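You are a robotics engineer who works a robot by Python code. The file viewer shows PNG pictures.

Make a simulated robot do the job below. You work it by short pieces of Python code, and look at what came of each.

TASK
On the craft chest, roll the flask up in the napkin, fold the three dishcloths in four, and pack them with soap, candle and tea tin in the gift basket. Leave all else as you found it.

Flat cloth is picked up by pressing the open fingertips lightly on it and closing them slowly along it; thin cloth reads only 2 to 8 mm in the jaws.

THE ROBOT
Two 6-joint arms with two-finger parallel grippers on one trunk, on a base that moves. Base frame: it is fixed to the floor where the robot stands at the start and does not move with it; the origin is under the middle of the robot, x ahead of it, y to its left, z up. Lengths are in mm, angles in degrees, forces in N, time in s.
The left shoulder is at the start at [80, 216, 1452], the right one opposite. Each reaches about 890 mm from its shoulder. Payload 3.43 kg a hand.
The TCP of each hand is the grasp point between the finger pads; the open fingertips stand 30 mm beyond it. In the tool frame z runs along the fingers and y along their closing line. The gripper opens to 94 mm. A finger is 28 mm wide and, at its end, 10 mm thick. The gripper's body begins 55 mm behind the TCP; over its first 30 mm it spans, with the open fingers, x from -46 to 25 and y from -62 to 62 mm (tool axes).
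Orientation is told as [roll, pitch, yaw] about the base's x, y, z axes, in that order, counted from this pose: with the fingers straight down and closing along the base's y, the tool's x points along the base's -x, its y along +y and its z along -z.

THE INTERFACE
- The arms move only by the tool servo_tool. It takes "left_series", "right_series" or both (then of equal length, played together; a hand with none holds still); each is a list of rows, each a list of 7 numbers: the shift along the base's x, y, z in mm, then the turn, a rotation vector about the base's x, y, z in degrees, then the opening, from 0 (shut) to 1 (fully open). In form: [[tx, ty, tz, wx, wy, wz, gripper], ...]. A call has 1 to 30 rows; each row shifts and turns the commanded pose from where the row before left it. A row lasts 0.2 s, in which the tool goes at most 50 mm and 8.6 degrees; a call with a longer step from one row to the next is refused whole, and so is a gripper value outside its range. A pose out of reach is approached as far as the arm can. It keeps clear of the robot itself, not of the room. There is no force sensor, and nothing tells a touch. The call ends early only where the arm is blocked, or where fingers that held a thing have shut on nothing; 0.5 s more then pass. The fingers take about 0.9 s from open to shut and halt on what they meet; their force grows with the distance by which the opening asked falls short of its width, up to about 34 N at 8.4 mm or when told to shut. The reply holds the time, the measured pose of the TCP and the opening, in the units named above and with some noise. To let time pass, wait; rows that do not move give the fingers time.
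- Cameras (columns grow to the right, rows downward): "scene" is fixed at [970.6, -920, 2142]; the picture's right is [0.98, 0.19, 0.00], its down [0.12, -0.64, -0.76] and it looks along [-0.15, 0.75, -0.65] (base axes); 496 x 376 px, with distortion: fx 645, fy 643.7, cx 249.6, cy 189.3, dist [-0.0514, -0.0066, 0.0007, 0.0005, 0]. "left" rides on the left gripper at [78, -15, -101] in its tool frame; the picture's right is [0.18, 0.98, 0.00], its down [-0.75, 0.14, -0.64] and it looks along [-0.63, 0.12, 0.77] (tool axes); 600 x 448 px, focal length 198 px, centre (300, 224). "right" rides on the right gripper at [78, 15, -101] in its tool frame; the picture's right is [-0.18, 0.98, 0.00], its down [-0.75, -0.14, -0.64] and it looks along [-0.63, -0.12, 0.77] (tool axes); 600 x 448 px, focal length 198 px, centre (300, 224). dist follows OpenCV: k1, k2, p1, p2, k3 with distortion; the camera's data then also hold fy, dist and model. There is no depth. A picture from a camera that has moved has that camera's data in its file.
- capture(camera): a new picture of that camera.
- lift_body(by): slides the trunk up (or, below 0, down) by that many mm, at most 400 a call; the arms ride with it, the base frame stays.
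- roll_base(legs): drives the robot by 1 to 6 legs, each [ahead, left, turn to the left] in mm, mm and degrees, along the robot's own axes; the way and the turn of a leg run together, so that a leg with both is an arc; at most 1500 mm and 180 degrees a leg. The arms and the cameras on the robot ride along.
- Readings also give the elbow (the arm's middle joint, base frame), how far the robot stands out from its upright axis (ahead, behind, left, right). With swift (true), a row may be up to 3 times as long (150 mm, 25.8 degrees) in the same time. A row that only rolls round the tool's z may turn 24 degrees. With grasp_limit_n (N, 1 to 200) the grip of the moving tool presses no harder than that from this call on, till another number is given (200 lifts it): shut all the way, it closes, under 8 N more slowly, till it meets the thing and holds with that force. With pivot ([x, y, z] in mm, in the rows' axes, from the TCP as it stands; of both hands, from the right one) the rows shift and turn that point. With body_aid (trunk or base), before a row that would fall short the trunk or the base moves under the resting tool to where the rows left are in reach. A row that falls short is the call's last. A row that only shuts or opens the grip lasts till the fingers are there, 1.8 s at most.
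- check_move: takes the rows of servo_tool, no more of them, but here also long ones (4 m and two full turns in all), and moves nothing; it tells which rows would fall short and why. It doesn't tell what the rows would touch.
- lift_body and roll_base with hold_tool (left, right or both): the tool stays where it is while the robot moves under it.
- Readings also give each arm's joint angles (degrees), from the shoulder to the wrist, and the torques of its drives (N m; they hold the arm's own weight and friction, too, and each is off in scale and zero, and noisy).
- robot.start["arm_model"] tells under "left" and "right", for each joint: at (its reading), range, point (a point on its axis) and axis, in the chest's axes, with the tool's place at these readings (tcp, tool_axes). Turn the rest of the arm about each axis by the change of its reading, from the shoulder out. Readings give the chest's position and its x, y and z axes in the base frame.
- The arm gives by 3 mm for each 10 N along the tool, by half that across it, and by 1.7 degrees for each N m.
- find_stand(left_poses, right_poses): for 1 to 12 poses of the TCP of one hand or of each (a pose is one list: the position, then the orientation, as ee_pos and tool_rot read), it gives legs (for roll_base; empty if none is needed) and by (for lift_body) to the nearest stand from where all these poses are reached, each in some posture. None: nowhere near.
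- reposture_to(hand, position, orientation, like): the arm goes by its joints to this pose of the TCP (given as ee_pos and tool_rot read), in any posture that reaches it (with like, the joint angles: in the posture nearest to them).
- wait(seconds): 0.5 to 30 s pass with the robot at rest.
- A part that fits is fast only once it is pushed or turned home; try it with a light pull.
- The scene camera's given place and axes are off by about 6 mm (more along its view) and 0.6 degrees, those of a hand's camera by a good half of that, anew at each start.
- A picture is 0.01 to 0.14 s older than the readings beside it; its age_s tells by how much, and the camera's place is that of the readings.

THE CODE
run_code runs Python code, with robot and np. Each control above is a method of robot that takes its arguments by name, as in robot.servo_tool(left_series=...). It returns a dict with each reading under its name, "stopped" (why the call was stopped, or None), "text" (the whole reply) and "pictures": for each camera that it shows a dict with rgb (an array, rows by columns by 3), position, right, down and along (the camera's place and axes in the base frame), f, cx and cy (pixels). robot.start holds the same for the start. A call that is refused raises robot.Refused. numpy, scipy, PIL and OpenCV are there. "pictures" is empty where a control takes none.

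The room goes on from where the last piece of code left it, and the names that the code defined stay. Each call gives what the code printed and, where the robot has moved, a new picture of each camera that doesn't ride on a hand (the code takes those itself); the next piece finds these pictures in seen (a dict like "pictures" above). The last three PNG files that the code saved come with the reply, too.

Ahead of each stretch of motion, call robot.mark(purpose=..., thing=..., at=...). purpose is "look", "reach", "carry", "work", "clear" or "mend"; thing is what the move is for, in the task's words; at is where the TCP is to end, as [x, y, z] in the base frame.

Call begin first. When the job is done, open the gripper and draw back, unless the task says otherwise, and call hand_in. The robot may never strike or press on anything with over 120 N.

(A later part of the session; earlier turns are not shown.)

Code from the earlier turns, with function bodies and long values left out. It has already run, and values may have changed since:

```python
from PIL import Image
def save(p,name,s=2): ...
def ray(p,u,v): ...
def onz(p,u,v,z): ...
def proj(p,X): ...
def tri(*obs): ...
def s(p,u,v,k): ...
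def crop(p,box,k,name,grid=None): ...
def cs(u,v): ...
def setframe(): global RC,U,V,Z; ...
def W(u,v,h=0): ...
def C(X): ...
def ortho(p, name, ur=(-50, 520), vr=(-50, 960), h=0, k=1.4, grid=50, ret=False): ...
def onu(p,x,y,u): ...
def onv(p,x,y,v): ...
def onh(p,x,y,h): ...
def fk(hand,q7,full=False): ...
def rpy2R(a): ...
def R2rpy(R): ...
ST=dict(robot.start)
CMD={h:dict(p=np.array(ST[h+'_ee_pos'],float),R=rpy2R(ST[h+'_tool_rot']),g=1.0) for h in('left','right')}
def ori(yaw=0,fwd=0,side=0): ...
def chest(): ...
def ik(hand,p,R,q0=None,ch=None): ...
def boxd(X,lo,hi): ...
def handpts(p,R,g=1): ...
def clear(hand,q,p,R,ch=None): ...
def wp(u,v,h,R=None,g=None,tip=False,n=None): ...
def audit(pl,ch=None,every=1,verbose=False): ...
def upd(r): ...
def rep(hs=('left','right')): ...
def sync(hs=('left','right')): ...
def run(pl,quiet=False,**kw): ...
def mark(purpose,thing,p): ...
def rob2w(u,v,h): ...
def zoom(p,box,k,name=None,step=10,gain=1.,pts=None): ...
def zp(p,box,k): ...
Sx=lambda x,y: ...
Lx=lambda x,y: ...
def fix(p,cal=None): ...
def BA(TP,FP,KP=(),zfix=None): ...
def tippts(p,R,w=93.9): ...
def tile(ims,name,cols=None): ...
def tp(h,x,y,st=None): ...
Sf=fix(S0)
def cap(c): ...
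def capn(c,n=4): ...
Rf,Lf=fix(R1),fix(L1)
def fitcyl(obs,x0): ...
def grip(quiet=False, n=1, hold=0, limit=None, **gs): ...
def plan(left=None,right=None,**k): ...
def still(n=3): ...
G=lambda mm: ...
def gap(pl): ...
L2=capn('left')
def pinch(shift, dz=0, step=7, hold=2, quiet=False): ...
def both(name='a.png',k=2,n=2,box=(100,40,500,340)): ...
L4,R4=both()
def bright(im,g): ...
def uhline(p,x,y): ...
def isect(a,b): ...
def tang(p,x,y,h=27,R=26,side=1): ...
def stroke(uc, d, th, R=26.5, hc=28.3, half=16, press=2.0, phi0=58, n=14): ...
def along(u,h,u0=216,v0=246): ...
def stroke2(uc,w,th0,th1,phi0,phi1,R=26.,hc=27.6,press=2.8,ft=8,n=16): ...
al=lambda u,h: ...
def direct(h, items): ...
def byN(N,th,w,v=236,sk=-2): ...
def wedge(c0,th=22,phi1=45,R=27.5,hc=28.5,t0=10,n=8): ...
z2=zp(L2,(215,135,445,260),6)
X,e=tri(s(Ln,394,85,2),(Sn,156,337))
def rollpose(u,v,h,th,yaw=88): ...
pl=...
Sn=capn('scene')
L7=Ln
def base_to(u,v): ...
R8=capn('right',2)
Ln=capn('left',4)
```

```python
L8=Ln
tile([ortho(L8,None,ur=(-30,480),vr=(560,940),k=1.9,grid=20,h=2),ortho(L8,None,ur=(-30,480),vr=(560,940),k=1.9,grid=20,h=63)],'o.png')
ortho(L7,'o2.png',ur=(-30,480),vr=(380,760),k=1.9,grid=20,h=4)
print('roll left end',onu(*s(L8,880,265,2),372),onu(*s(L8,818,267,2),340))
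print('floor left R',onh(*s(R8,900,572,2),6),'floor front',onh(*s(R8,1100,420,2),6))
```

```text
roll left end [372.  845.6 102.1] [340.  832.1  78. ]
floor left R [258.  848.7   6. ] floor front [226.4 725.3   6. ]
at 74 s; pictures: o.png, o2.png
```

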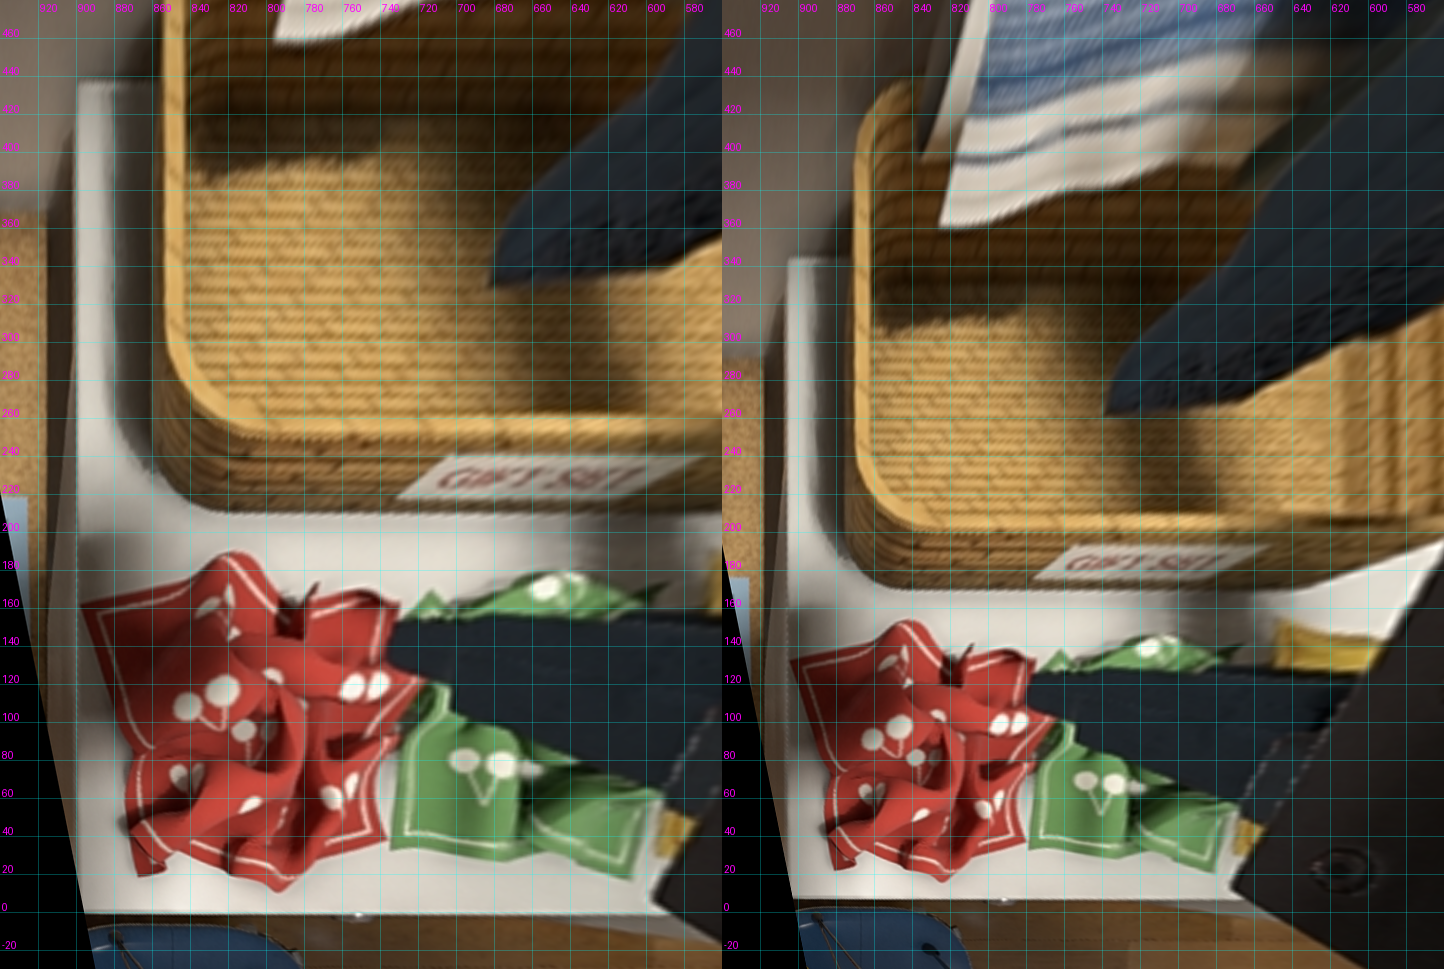

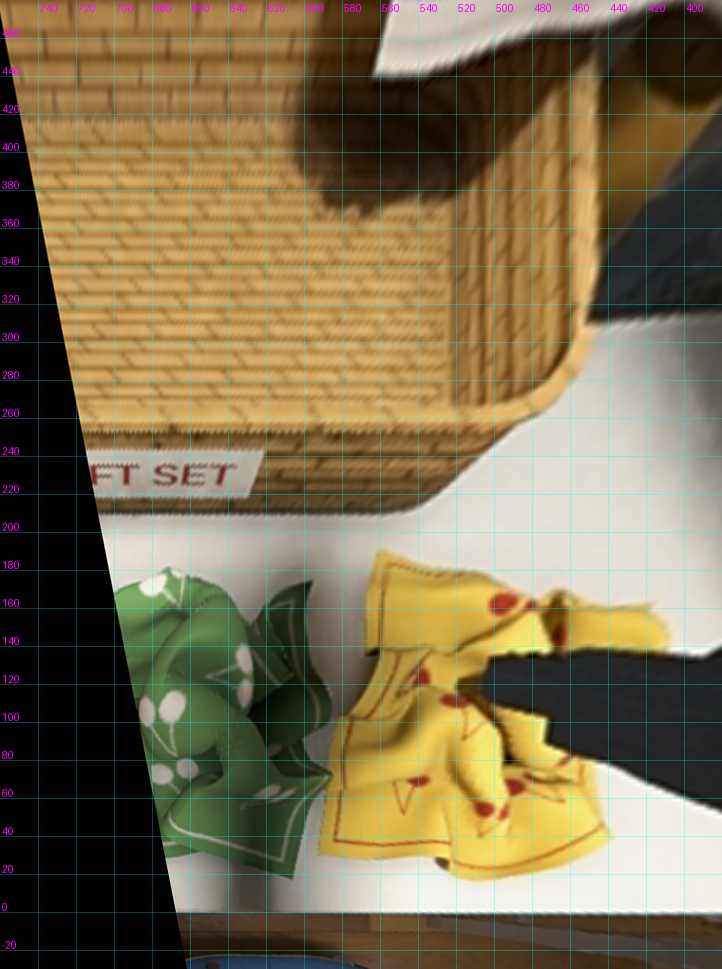

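```python
def trunk(by):
    r=robot.lift_body(by=by);upd(r)
    for h in CMD: CMD[h]['p']=CMD[h]['p']+by*Z
    print(r['stopped'],ST['chest position']);rep()
trunk(-55)
pl=plan(right=[rollpose(380,682,50,31,89),dict(**rollpose(387,682,35,26,89),n=2)],mm=15)
audit(pl);run(pl)
Ln=capn('left',2);zoom(Ln,(330,60,500,260),5,'a.png',gain=1.2)
```

```text
None [140.5, 402.5, 1447.7]
left tcp [ 92.1 836.3 142.4] tip [106.1 832.2 116.2] err [-0.7 -2.8  1.8] [ 0.1 -0.   0. ] w 52.1 tq [-0.02, 5.29, -0.45, 6.48, 0.17, 0.74, -0.03]
right tcp [355.6 684.3  75.7] tip [374.  684.4  52. ] err [-0.7 -2.9  1.5] [ 0.1 -0.   0. ] w 49.9 tq [-0.49, 20.98, 0.19, 8.36, -0.6, 0.87, 0.02]
right 5 rows; ikerr 0.0 {'shelf': 65, 'shelf2': 567, 'wall': 22, 'shelf3': 207, 'brk': 99, 'bodyh': 73} 
   qmin [-25.7  39.   34.8 -16.  -65.  -62.2] qmax [-23.7  50.7  57.4 -11.4 -61.9 -60.3] maxstep 7.9
right tcp [377.8 680.1  52.9] tip [391.  680.1  26. ] err [-1.3 -1.9  1.7] [ 0.1 -0.1 -0. ] w 49.9 tq [-0.02, 24.26, 0.0, 8.65, -0.46, 0.5, 0.01]
at 77 s; pictures: scene, a.png
```

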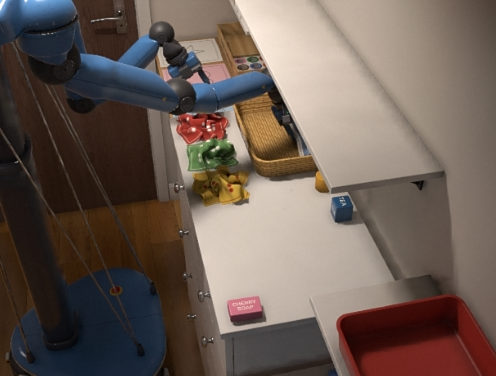

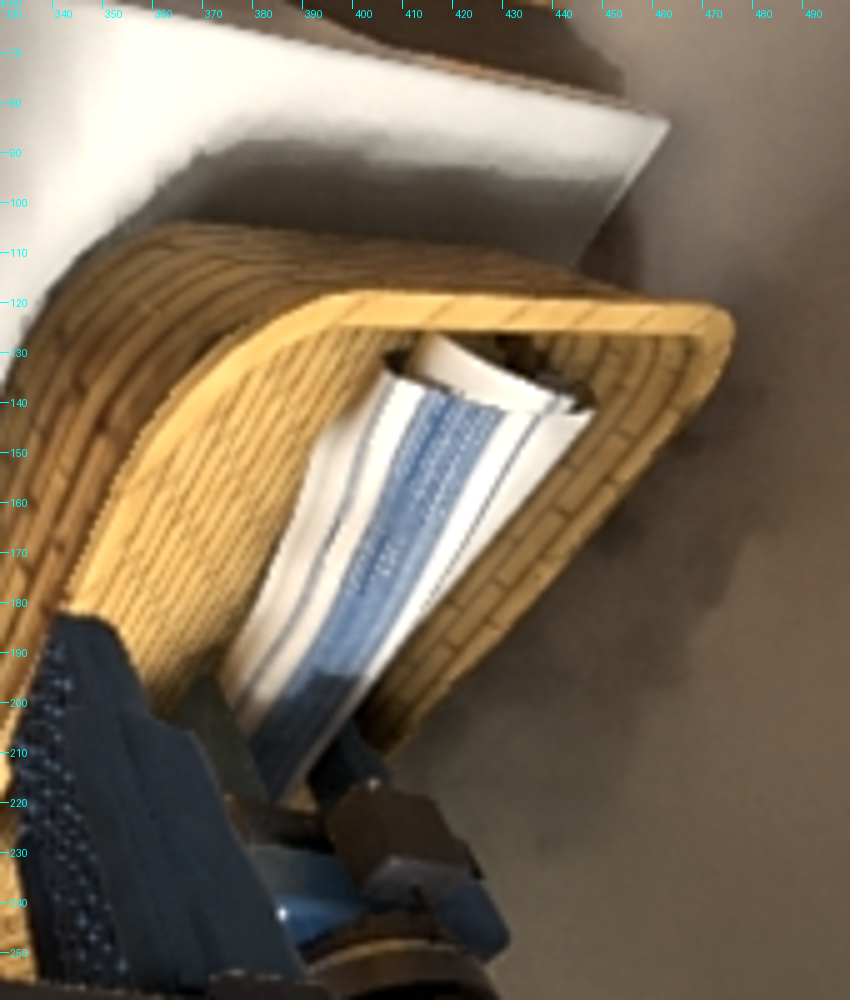

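```python
run(plan(right=[dict(p=CMD['right']['p']-5*Z,n=1)]));print(ST['chest position'])
```

```text
right tcp [377.8 679.9  50.9] tip [391.1 679.9  24. ] err [-1.3 -2.1  4.7] [ 0.1 -0.3 -0. ] w 49.9 tq [-0.91, 21.87, -0.13, 6.37, -0.29, 0.23, -0.07]
[139.4, 401.9, 1447.8]
at 78 s; pictures: scene
```

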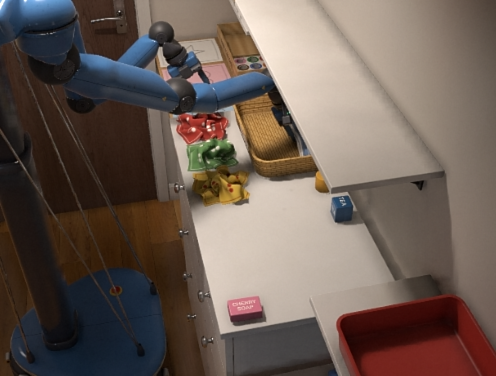

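```python
ERR0=np.array([-.4,-.6,.4])
def resync(hs=('left','right')):
    pass
Rq=CMD['right']['R'];p0=CMD['right']['p'].copy()
mark('clear','flask in napkin',W(280,650,125))
run(plan(right=[dict(p=p0+5.5*Z-2*U,g=G(62),n=1),dict(p=p0+6*Z-2*U,g=G(62),n=2)],ease=False),quiet=True)
pl=plan(right=[dict(p=p0+6*Z-2*U-40*Rq[:,2],n=3),wp(345,678,82,ori(89,32),tip=True),wp(270,640,92,ori(89,34),tip=True)],mm=30);audit(pl);run(pl)
R8=capn('right',2);Ln=capn('left',2)
tile([zoom(Ln,(330,60,500,260),4,gain=1.2),zoom(R8,(0,0,300,300),3,gain=1.5,step=50)],'a.png')
```

```text
right 9 rows; ikerr 0.0 {'shelf': 36, 'shelf2': 567, 'wall': 25, 'shelf3': 208, 'brk': 97, 'bodyh': 79} 
   qmin [-26.8  21.   37.8 -14.3 -86.3 -65.9] qmax [-23.8  49.6  96.4 -10.9 -63.8 -62.6] maxstep 14.1
right tcp [251.7 637.1 118.2] tip [268.4 637.3  93.3] err [-1.5 -2.9  1.3] [0.2 0.2 0.2] w 62.0 tq [-0.67, 15.0, 0.1, 8.09, -0.42, 0.47, -0.04]
at 81 s; pictures: scene, a.png
```

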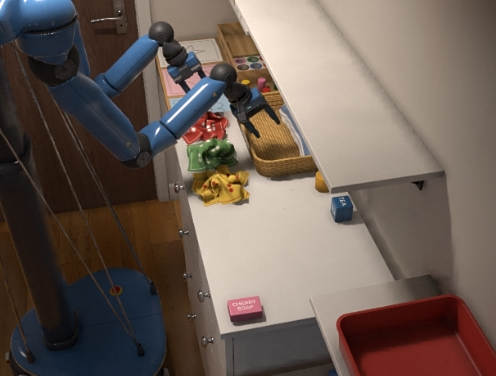

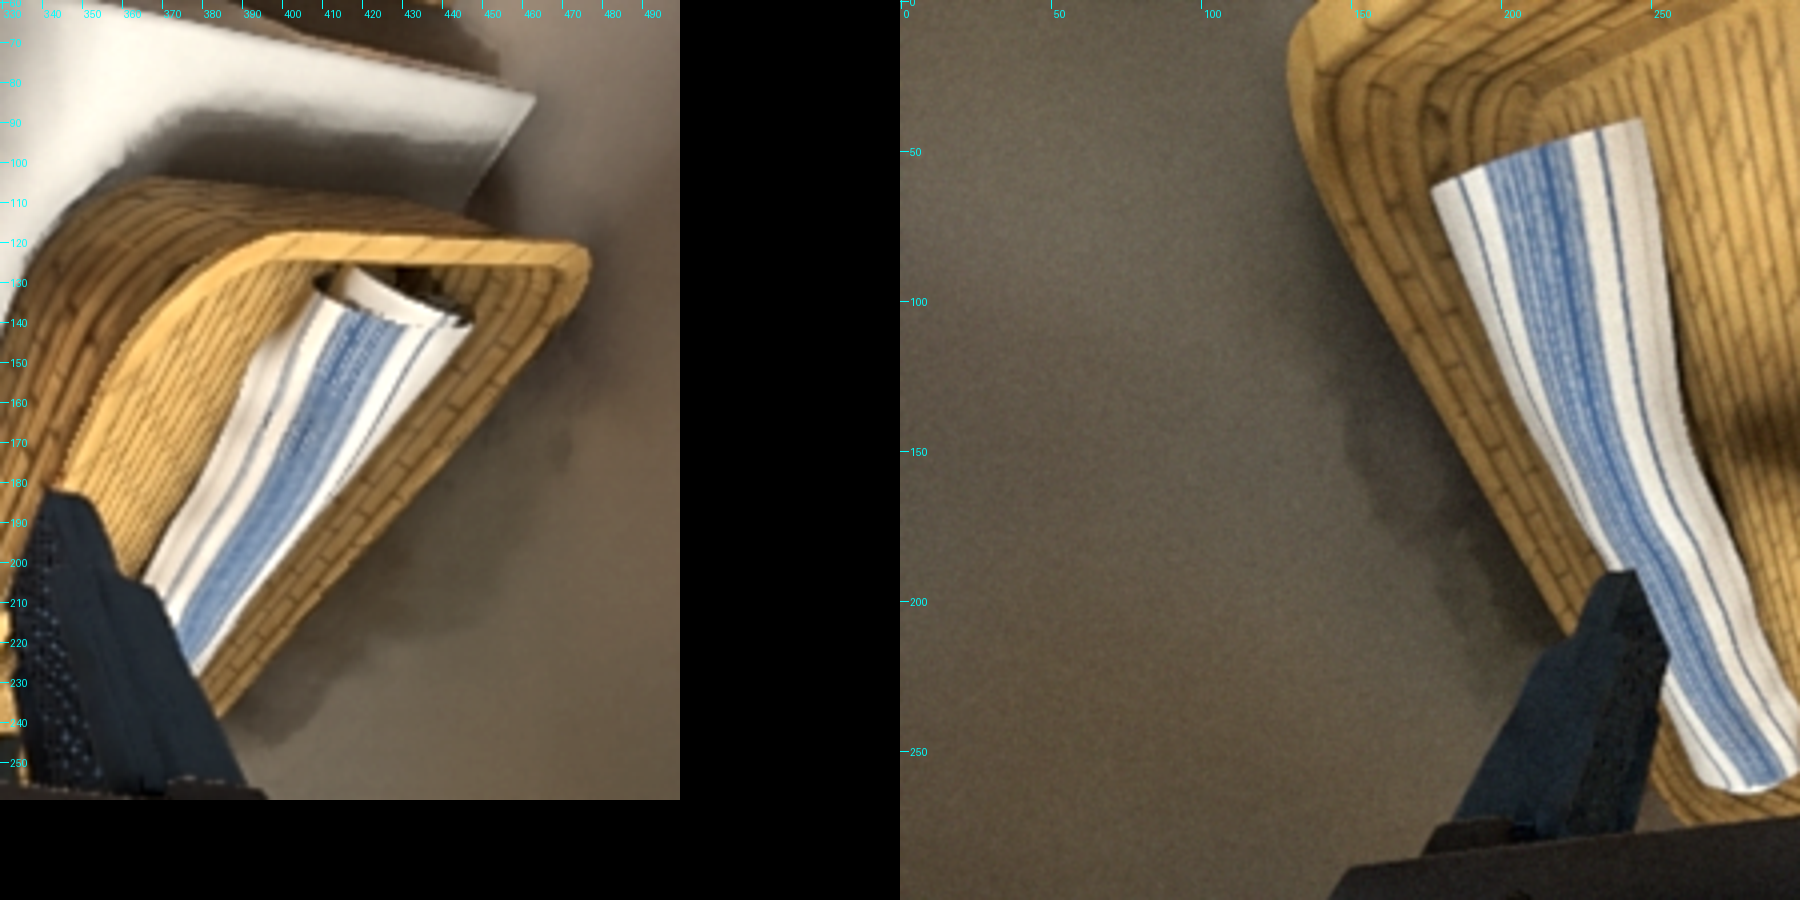

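```python
RB=R8
bright(ortho(RB,None,ur=(190,470),vr=(490,900),k=2.2,grid=20,h=12),1.4).save('b.png')
mark('reach','yellow dishcloth',W(60,455,100))
trunk(55)
pl=plan(right=[wp(190,560,125,ori(90,26,4),G(58),tip=True),wp(90,470,95,ori(90,14,7),G(52),tip=True),wp(60,455,70,ori(90,8,8),tip=True)],
        left=[wp(100,800,160,ori(-90,26,-8),tip=True),wp(75,650,110,ori(-90,16,-8),tip=True),wp(55,590,70,ori(-90,8,-8),G(52),tip=True)])
audit(pl);print(gap(pl))
```

```text
None [140.1, 402.2, 1502.9]
left tcp [ 91.7 835.9 196.5] tip [105.8 831.9 170.3] err [-1.  -3.2  0.9] [ 0.1 -0.   0. ] w 52.1 tq [0.03, 6.14, -0.52, 7.0, 0.23, 0.57, 0.04]
right tcp [251.2 637.6 172.5] tip [267.8 637.7 147.5] err [-2.1 -2.4  0.6] [0.1 0.3 0.2] w 62.0 tq [-0.27, 16.58, -0.13, 7.69, -0.35, 0.41, -0.17]
left 11 rows; ikerr 0.0 {'shelf': 135, 'shelf2': 607, 'wall': 309, 'shelf3': 143, 'brk': 201, 'bodyh': 140} 
   qmin [ -39.1   -4.   107.9   -1.9 -105.7  -85.8] qmax [  -0.1    7.2  135.9    7.9 -103.9  -50.3] maxstep 6.4
right 11 rows; ikerr 0.0 {'shelf': 46, 'shelf2': 394, 'wall': 161, 'shelf3': 269, 'brk': 166, 'bodyh': 139} 
   qmin [ -25.1   -5.    99.5  -12.6 -109.1  -89.1] qmax [  2.3  18.9 123.6   8.8 -87.9 -67.3] maxstep 5.6
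66
at 82 s; pictures: scene, b.png
```

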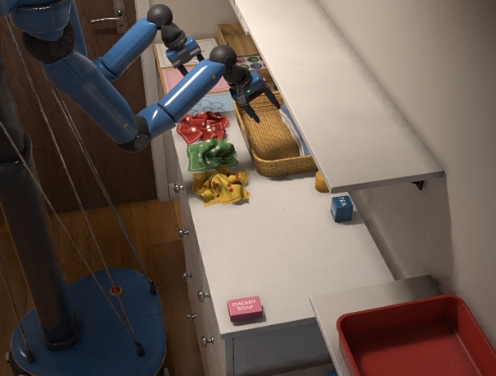

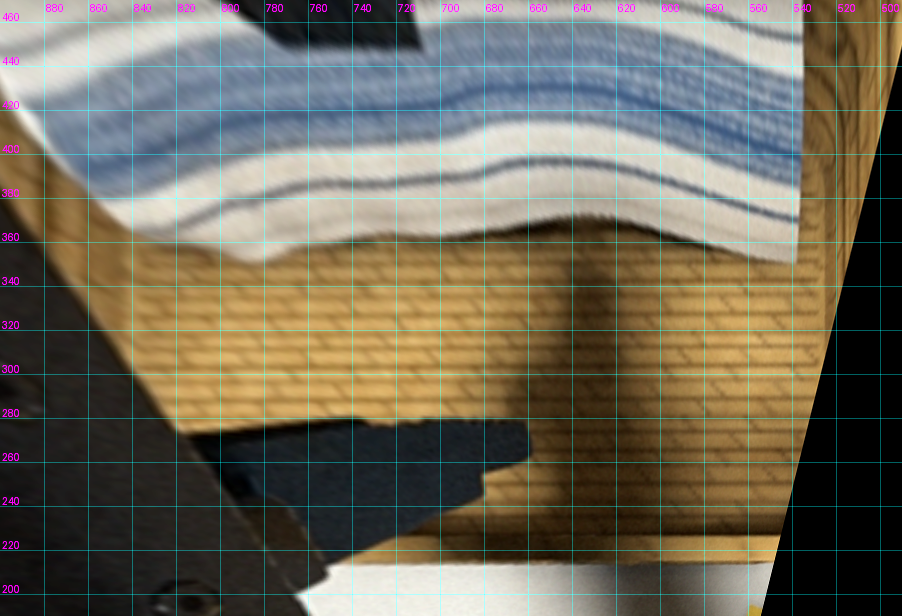

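```python
for h in CMD: CMD[h]['p']=CMD[h]['p']+RC@np.array([-.7,-2.2,.3])
pl=plan(right=[wp(190,560,125,ori(90,26,4),G(58),tip=True),wp(90,470,95,ori(90,14,7),G(52),tip=True),wp(56,455,66,ori(90,8,8),tip=True)],
        left=[wp(100,800,160,ori(-90,26,-8),tip=True),wp(75,650,110,ori(-90,16,-8),tip=True),wp(52,585,66,ori(-90,8,-8),G(52),tip=True)])
run(pl)
La,Ra=both(box=(130,20,470,290),k=3,n=3)
tile([ortho(La,None,ur=(-10,210),vr=(460,700),k=3.4,grid=20,h=2),bright(ortho(Ra,None,ur=(-10,210),vr=(360,600),k=3.4,grid=20,h=2),1.4)],'o.png')
```

```text
left tcp [ 47.7 588.7  96.1] tip [ 51.9 584.7  66.7] err [-0.2 -0.4  0.7] [ 0.3 -0.1 -0.2] w 52.1 tq [0.34, 9.59, -0.55, 7.56, 0.16, 0.35, -0.02]
right tcp [ 51.8 450.2  97.3] tip [ 56.1 454.5  67.9] err [-0.  -0.6  1.9] [ 0.2 -0.1 -0.2] w 51.8 tq [0.37, 7.67, -0.2, 6.97, 0.06, -0.01, -0.03]
at 86 s; pictures: scene, o.png
```

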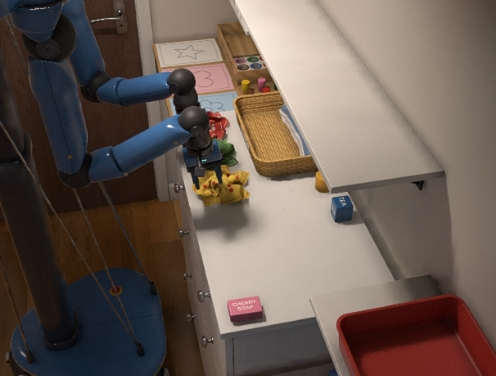

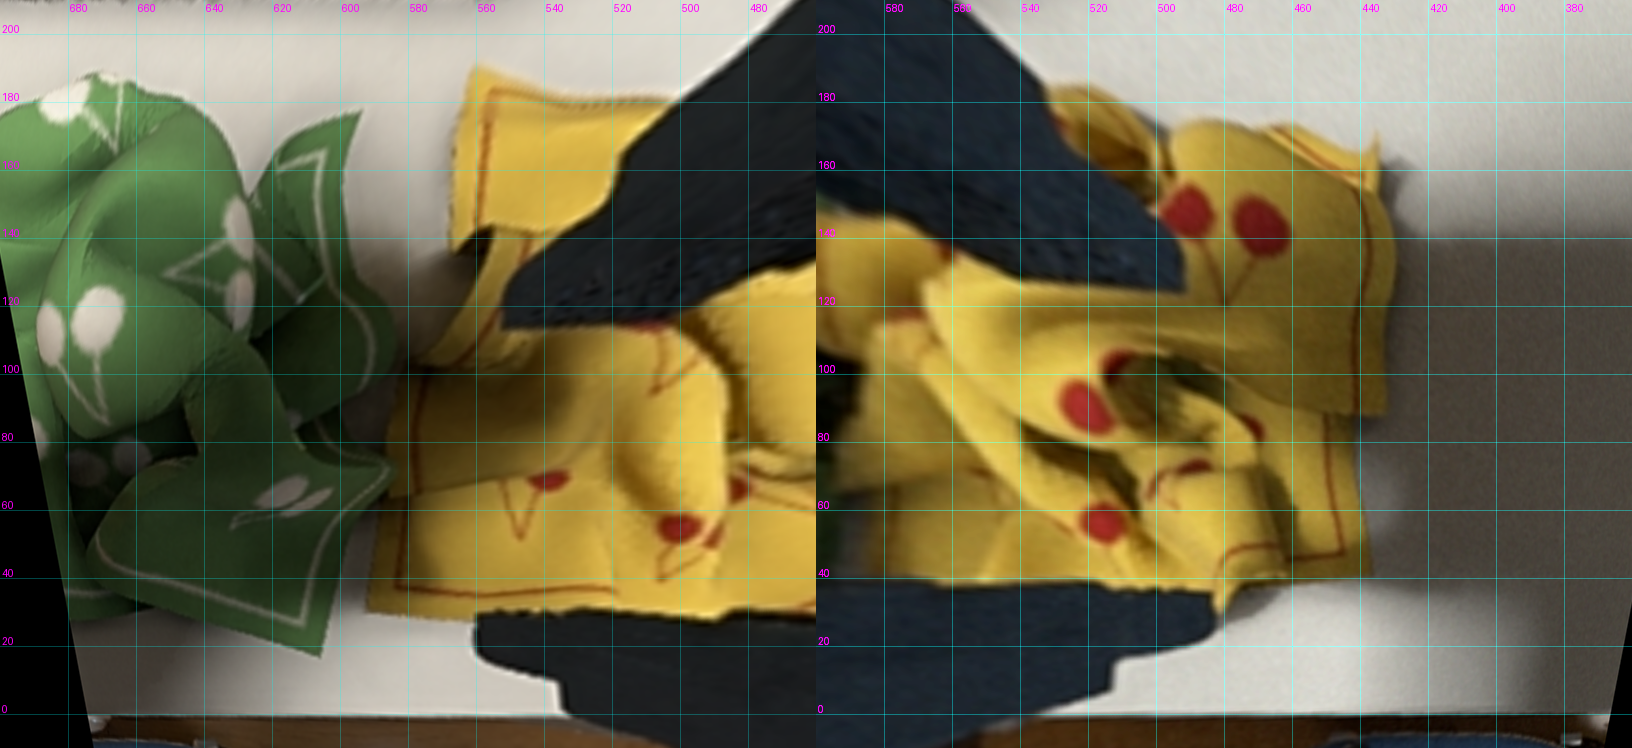

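```python
def multi(ps,ur,vr,h,k,name,cols=None,grid=20):
    tile([bright(ortho(p,None,ur=ur,vr=vr,k=k,grid=grid,h=h),1.4 if p['cam']=='right' else 1.) for p in ps],name,cols)
    print([C(p['position']).round() for p in ps])
multi([Ra,La,L7,L2,Sf,L4],(10,130),(410,530),2,4.5,'o.png',3)
multi([Ra,La,L7,L2,Sf,Lf],(10,130),(520,640),2,4.5,'o2.png',3)
```

```text
[array([ 19., 360., 178.]), array([ 20., 680., 184.]), array([ 17., 695., 268.]), array([-46., 603., 249.]), array([-135., -894., 1194.]), array([ 77., 410., 134.])]
[array([ 19., 360., 178.]), array([ 20., 680., 184.]), array([ 17., 695., 268.]), array([-46., 603., 249.]), array([-135., -894., 1194.]), array([-46., 603., 197.])]
at 86 s; pictures: o.png, o2.png
```

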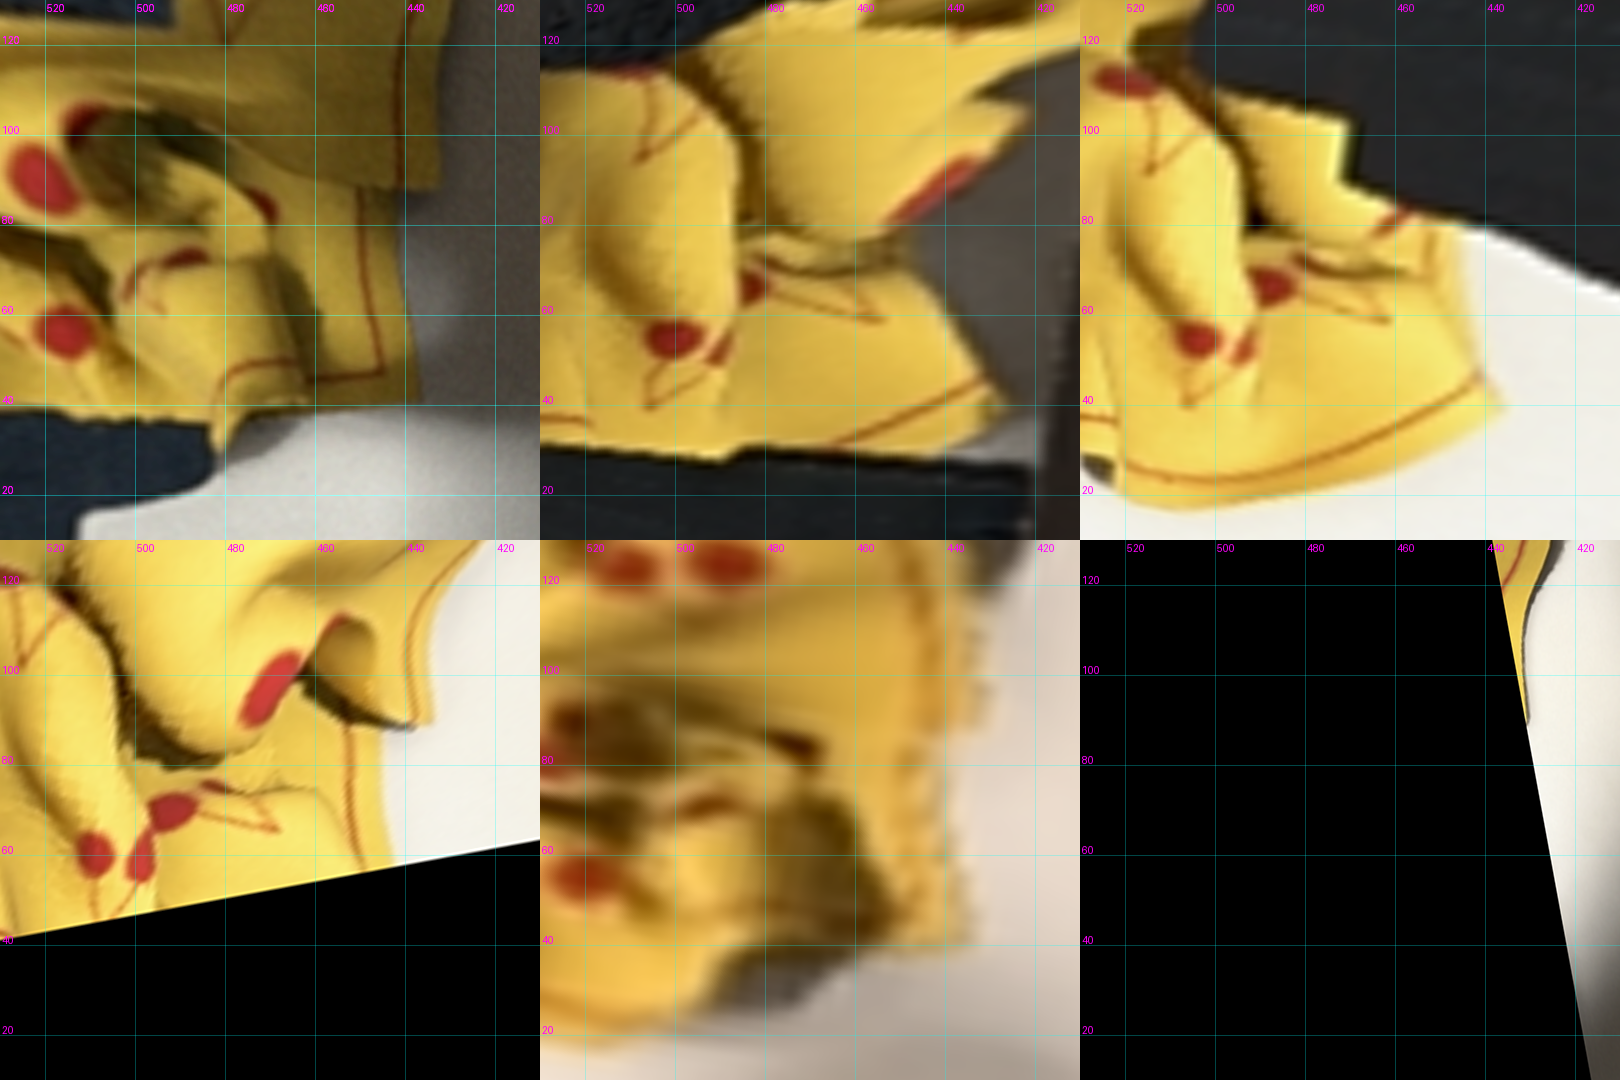

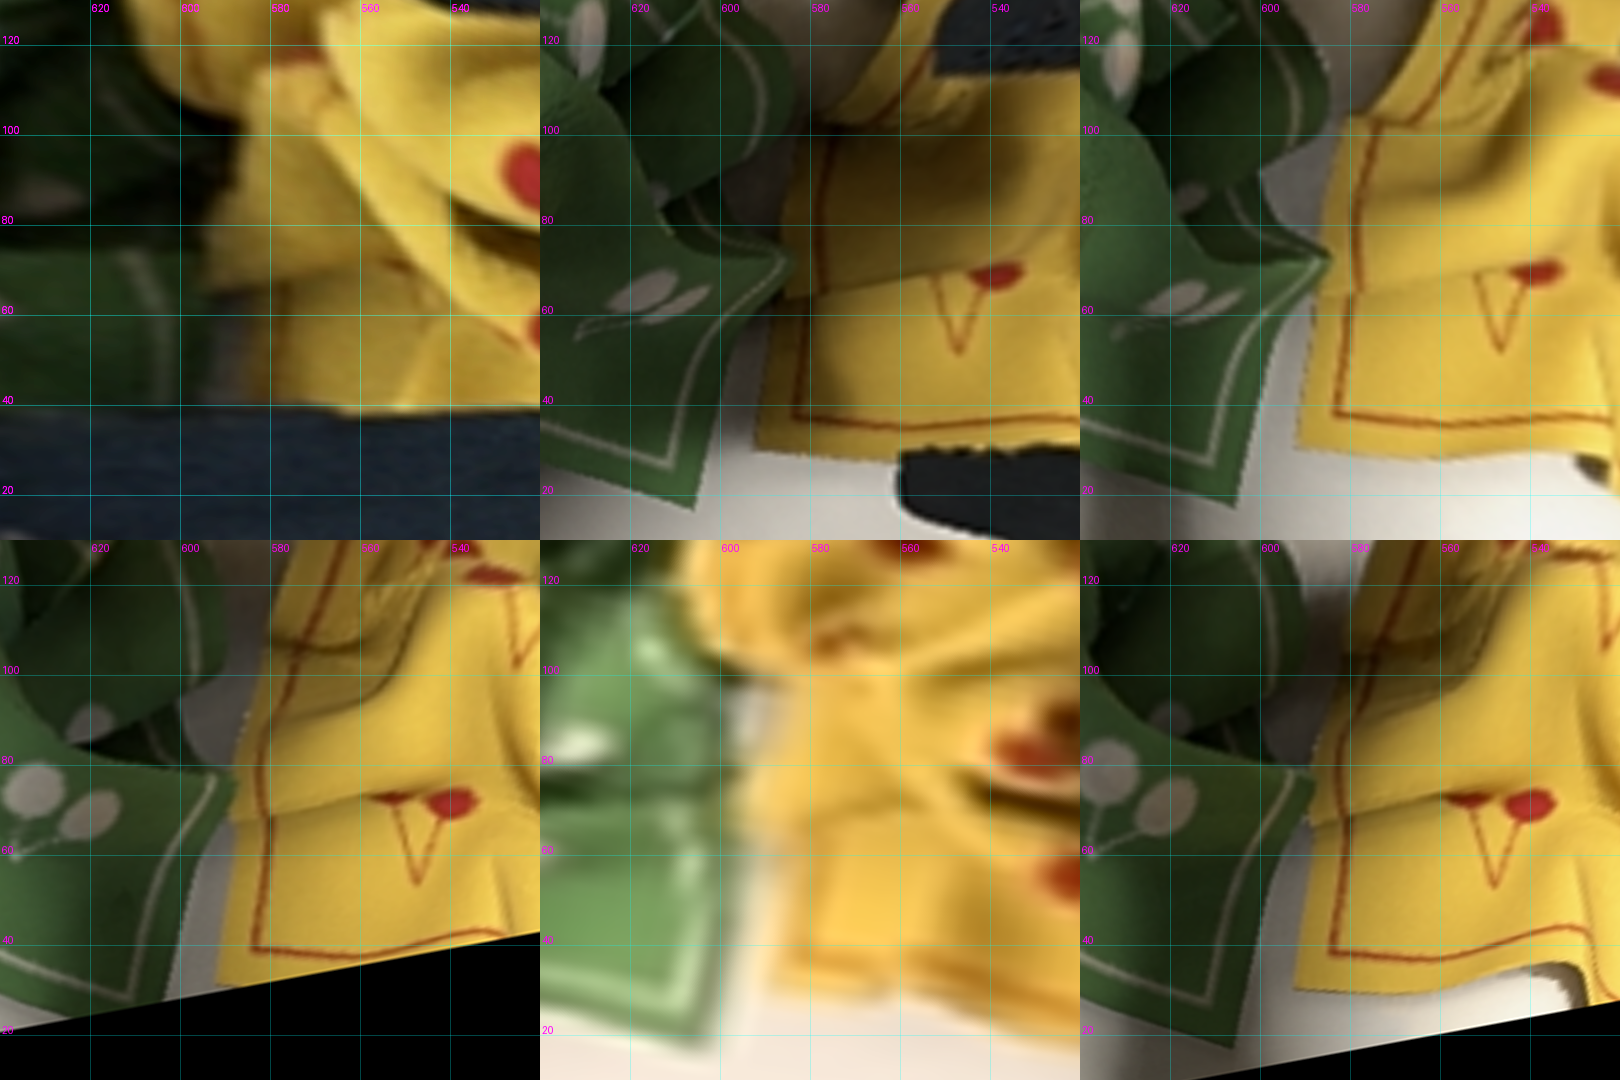

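```python
pl=plan(left=[wp(44,574,28,ori(-90,1,-2),G(37),tip=True),wp(43.5,574,8,ori(-90),tip=True,n=2),wp(43.5,574,-1,tip=True,n=1.5)],
        right=[wp(58,446,28,ori(90,1,2),G(48),tip=True),wp(58,446,8,ori(90),tip=True,n=2),wp(58,446,-1.5,tip=True,n=1.5)],mm=25)
audit(pl);print(gap(pl));run(pl)
a0,b0=capn('left',2),capn('right',2)
mark('work','yellow dishcloth',W(45,446,32))
pinch(dict(left=-6*U,right=-6*U),dz=.3)
a1,b1_=capn('left',2),capn('right',2)
bx=(200,90,400,260)
tile([zoom(a0,bx,4,step=50,gain=1.3),zoom(b0,bx,4,step=50,gain=1.6),zoom(a1,bx,4,step=50,gain=1.3),zoom(b1_,bx,4,step=50,gain=1.6)],'a.png',2)
```

```text
left 7 rows; ikerr 0.0 {'shelf': 164, 'shelf2': 579, 'wall': 360, 'shelf3': 311, 'brk': 304, 'bodyh': 84} 
   qmin [ -42.3    8.3   88.9    0.  -104.1  -48.8] qmax [ -40.7   12.6  103.9    0.8 -101.3  -47.4] maxstep 6.6
right 7 rows; ikerr 0.0 {'shelf': 153, 'shelf2': 395, 'wall': 346, 'shelf3': 477, 'brk': 414, 'bodyh': 83} 
   qmin [  -2.    -5.1  107.4   -0.  -108.4  -89.3] qmax [   1.6   -2.7  119.3    6.9 -104.5  -88.2] maxstep 5.1
33
left tcp [ 43.1 573.5  33.1] tip [ 43.4 573.3   3.1] err [-0.4 -0.5  4.1] [-0.2 -0.6 -0.1] w 37.2 tq [-0.26, 8.52, -0.47, 5.19, 0.36, 0.02, 0.01]
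right tcp [ 58.5 446.1  33.3] tip [ 58.9 446.1   3.3] err [0.5 0.1 4.8] [-0.1 -0.7 -0.2] w 38.8 tq [-0.82, 4.93, -0.11, 4.73, 0.15, -0.49, -0.08]
left tcp [ 38.2 573.2  33.4] tip [ 38.4 573.1   3.4] err [ 0.7 -0.8  4.1] [-0.2 -0.4 -0. ] w 6.2 tq [-0.48, 7.43, -0.52, 4.86, 0.33, -0.27, 0.01]
right tcp [ 52.2 445.6  33.6] tip [ 52.5 445.5   3.6] err [ 0.2 -0.4  4.8] [-0.1 -0.6 -0. ] w 0.0 tq [0.04, 4.7, -0.08, 4.8, -0.18, -0.65, -0.14]
at 93 s; pictures: scene, a.png
```

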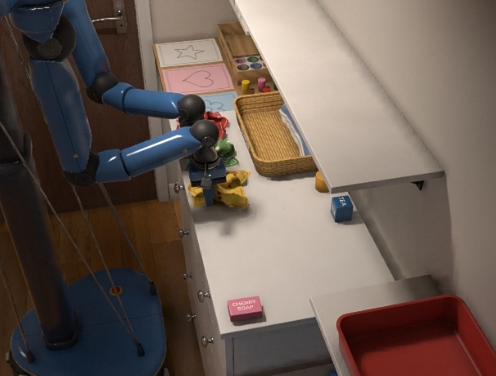

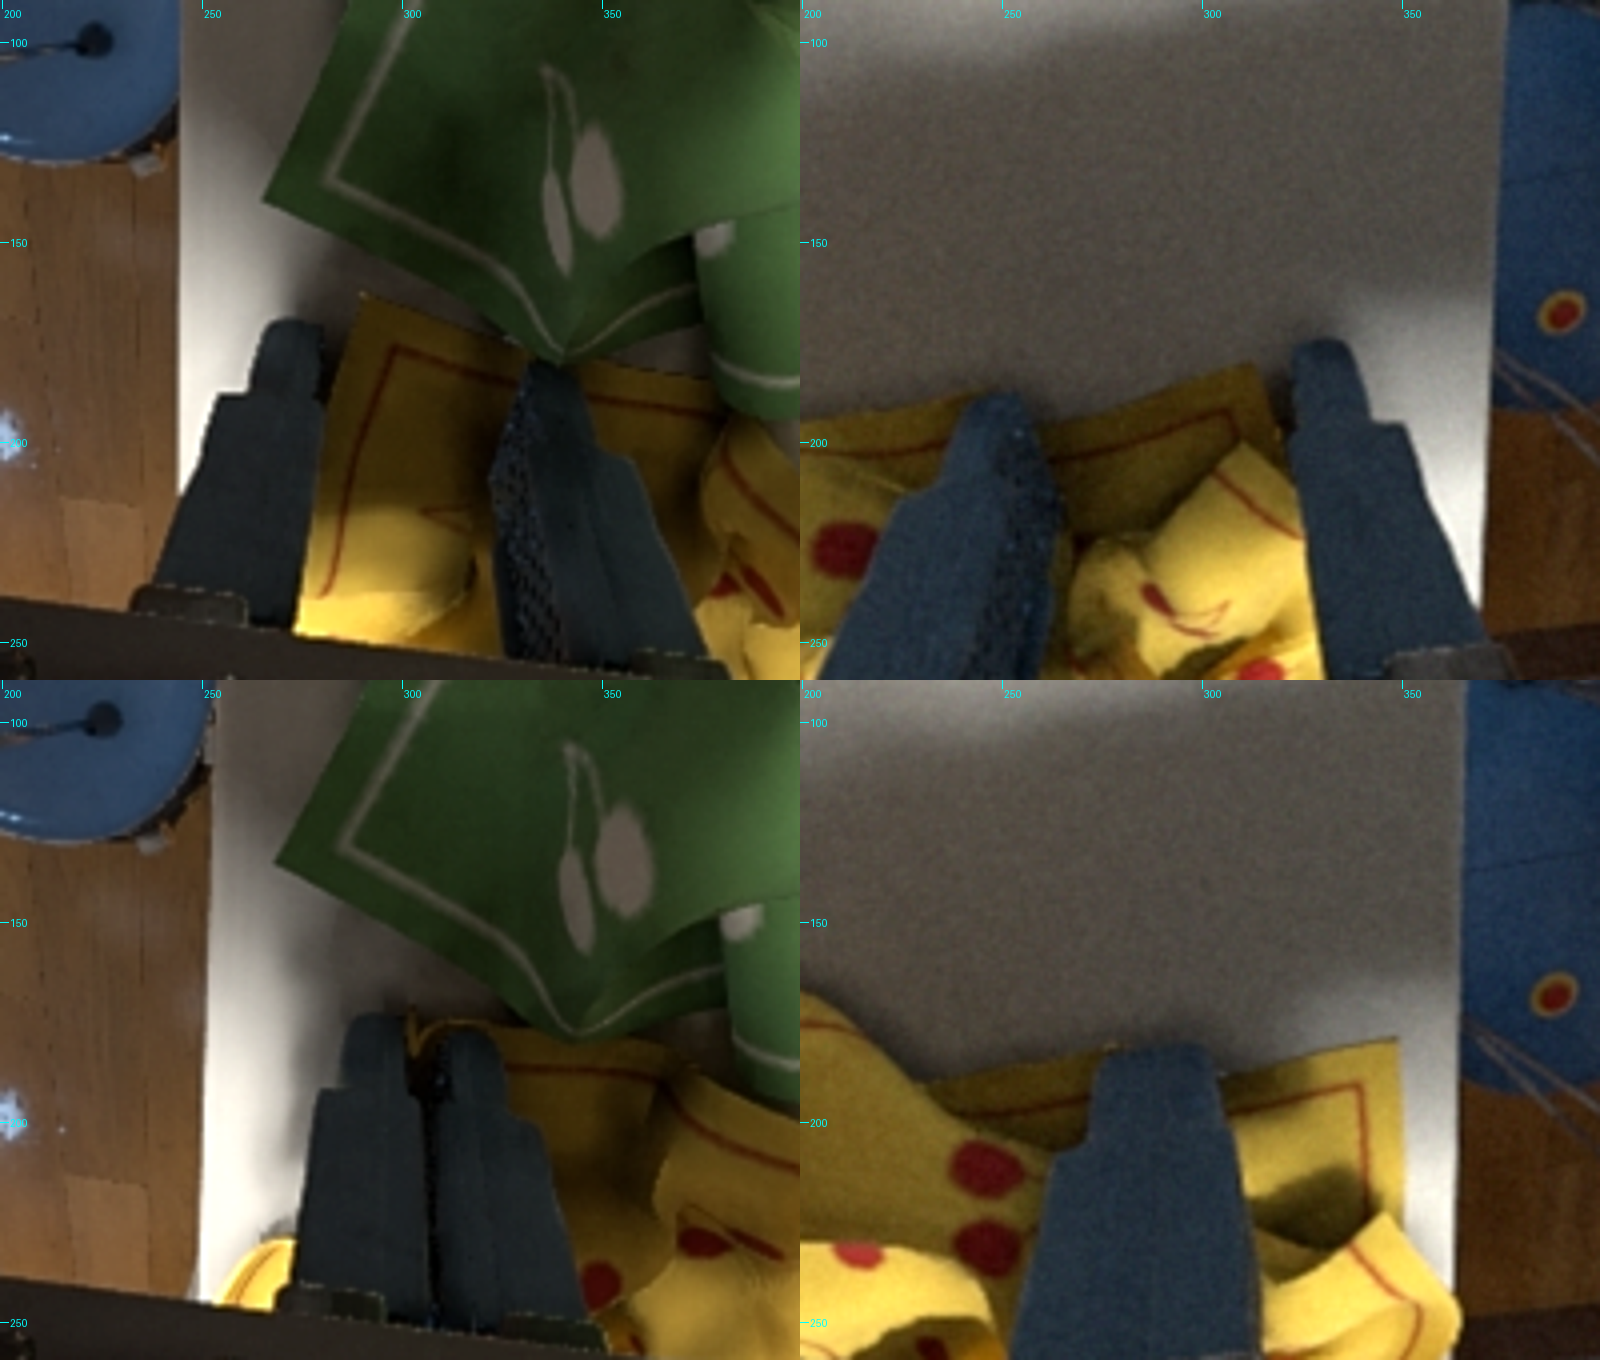

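```python
def quant(g0,gg):
    out=[];cur=g0;end=gg[-1]
    for i,g in enumerate(gg):
        rest=gg[i:]
        if abs(g-cur)>=G(3.6):
            # don't leave a remainder under 3.6 mm
            cur=end if (abs(end-g)<G(3.6) and np.all(np.abs(rest-end)<G(3.6))) else g
        out.append(cur)
    return np.array(out)
_plan2=plan
def plan(left=None,right=None,**k):
    pl=_plan2(left,right,**k)
    for h,d in pl.items():
        d['g']=quant(CMD[h]['g'],d['g']);d['rows'][:,6]=np.clip(d['g'],0,1)
    return pl
mark('mend','yellow dishcloth',W(58,370,32))
run(plan(right=[wp(58,365,0.5,tip=True)],mm=20))
run(plan(right=[wp(58,363,16,None,0,tip=True,n=1),wp(58,360,28,None,G(52),tip=True,n=2)],ease=False))
La,Ra=both(box=(130,20,470,290),k=3,n=3)
Sn=capn('scene')
multi([La,Ra,Sn],(-10,210),(320,620),2,2.6,'o.png',2)
```

```text
right tcp [ 57.1 364.7  34. ] tip [ 57.2 364.7   4. ] err [-0.9 -0.3  3.5] [ 0.1 -0.2  0.1] w 0.0 tq [0.29, 7.19, 0.09, 6.46, -0.38, -0.1, -0.1]
right tcp [ 57.3 359.   59.9] tip [ 57.4 359.1  29.9] err [-0.7 -1.   1.9] [ 0.1 -0.2  0.1] w 52.4 tq [-0.3, 9.72, 0.54, 6.66, -0.19, 0.02, 0.03]
[array([ 23., 652., 136.]), array([ 37., 281., 156.]), array([-135., -894., 1194.])]
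at 95 s; pictures: scene, o.png
```

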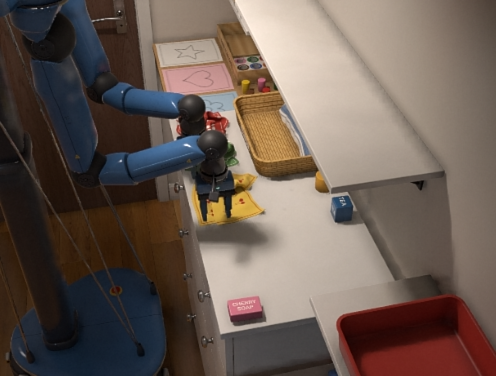

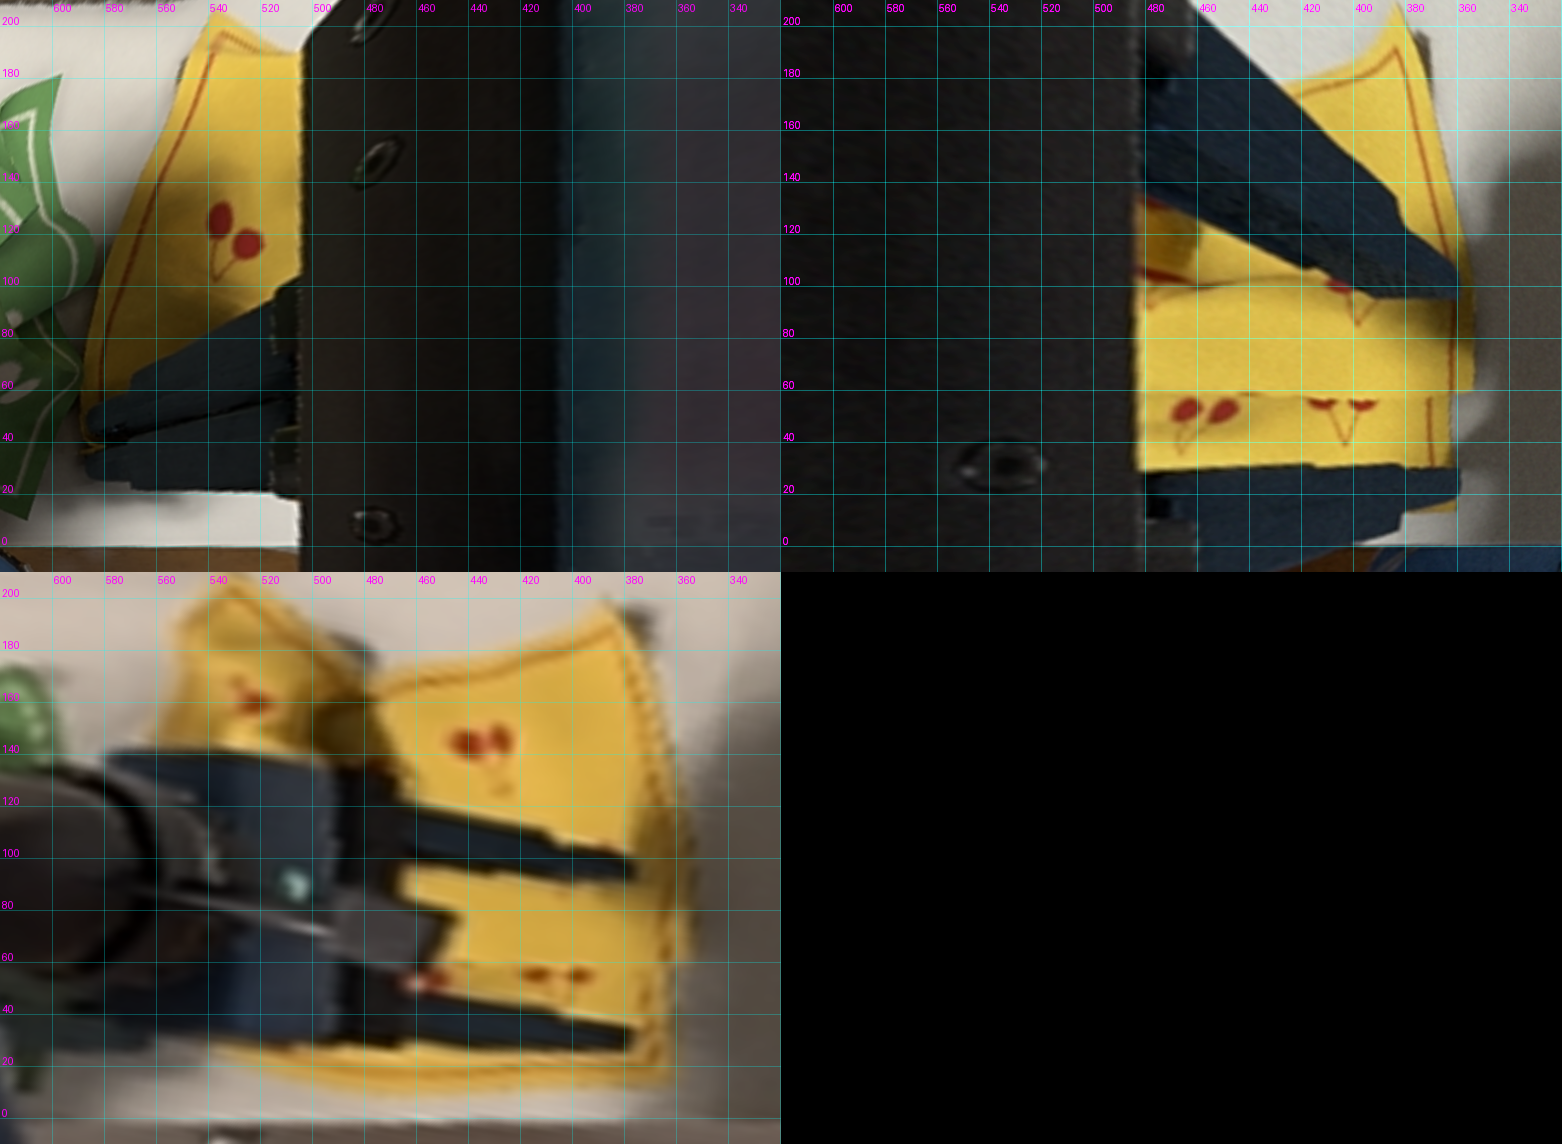

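```python
pl=plan(right=[wp(31,377,16,ori(90,1.5),G(41),tip=True,n=2),wp(30.5,377,-1.5,tip=True,n=2)],mm=25);audit(pl);run(pl)
b0=capn('right',2)
pinch(dict(right=-2*U),dz=.3,step=6)
b1_=capn('right',2)
tile([zoom(b0,bx,4,step=50,gain=1.5),zoom(b1_,bx,4,step=50,gain=1.5)],'a.png',2)
```

```text
right 5 rows; ikerr 0.0 {'shelf': 158, 'shelf2': 327, 'wall': 356, 'shelf3': 550, 'brk': 480, 'bodyh': 82} 
   qmin [  10.8   -7.2  111.7    0.1 -109.  -102.1] qmax [  11.9   -2.7  114.3    0.3 -103.1 -100.9] maxstep 3.2
right tcp [ 29.2 376.4  32.5] tip [ 30.1 376.5   2.5] err [-0.5 -0.6  4. ] [ 0.2 -0.2 -0. ] w 41.2 tq [-0.23, 5.2, 0.0, 5.76, -0.06, -0.04, -0.03]
right tcp [ 27.6 377.5  34.9] tip [ 28.8 377.5   4.9] err [-0.1  0.5  6.1] [ 0.1 -0.8  0.1] w 3.1 tq [-0.32, 3.11, 0.24, 3.6, -0.54, -0.57, -0.04]
at 101 s; pictures: scene, a.png
```

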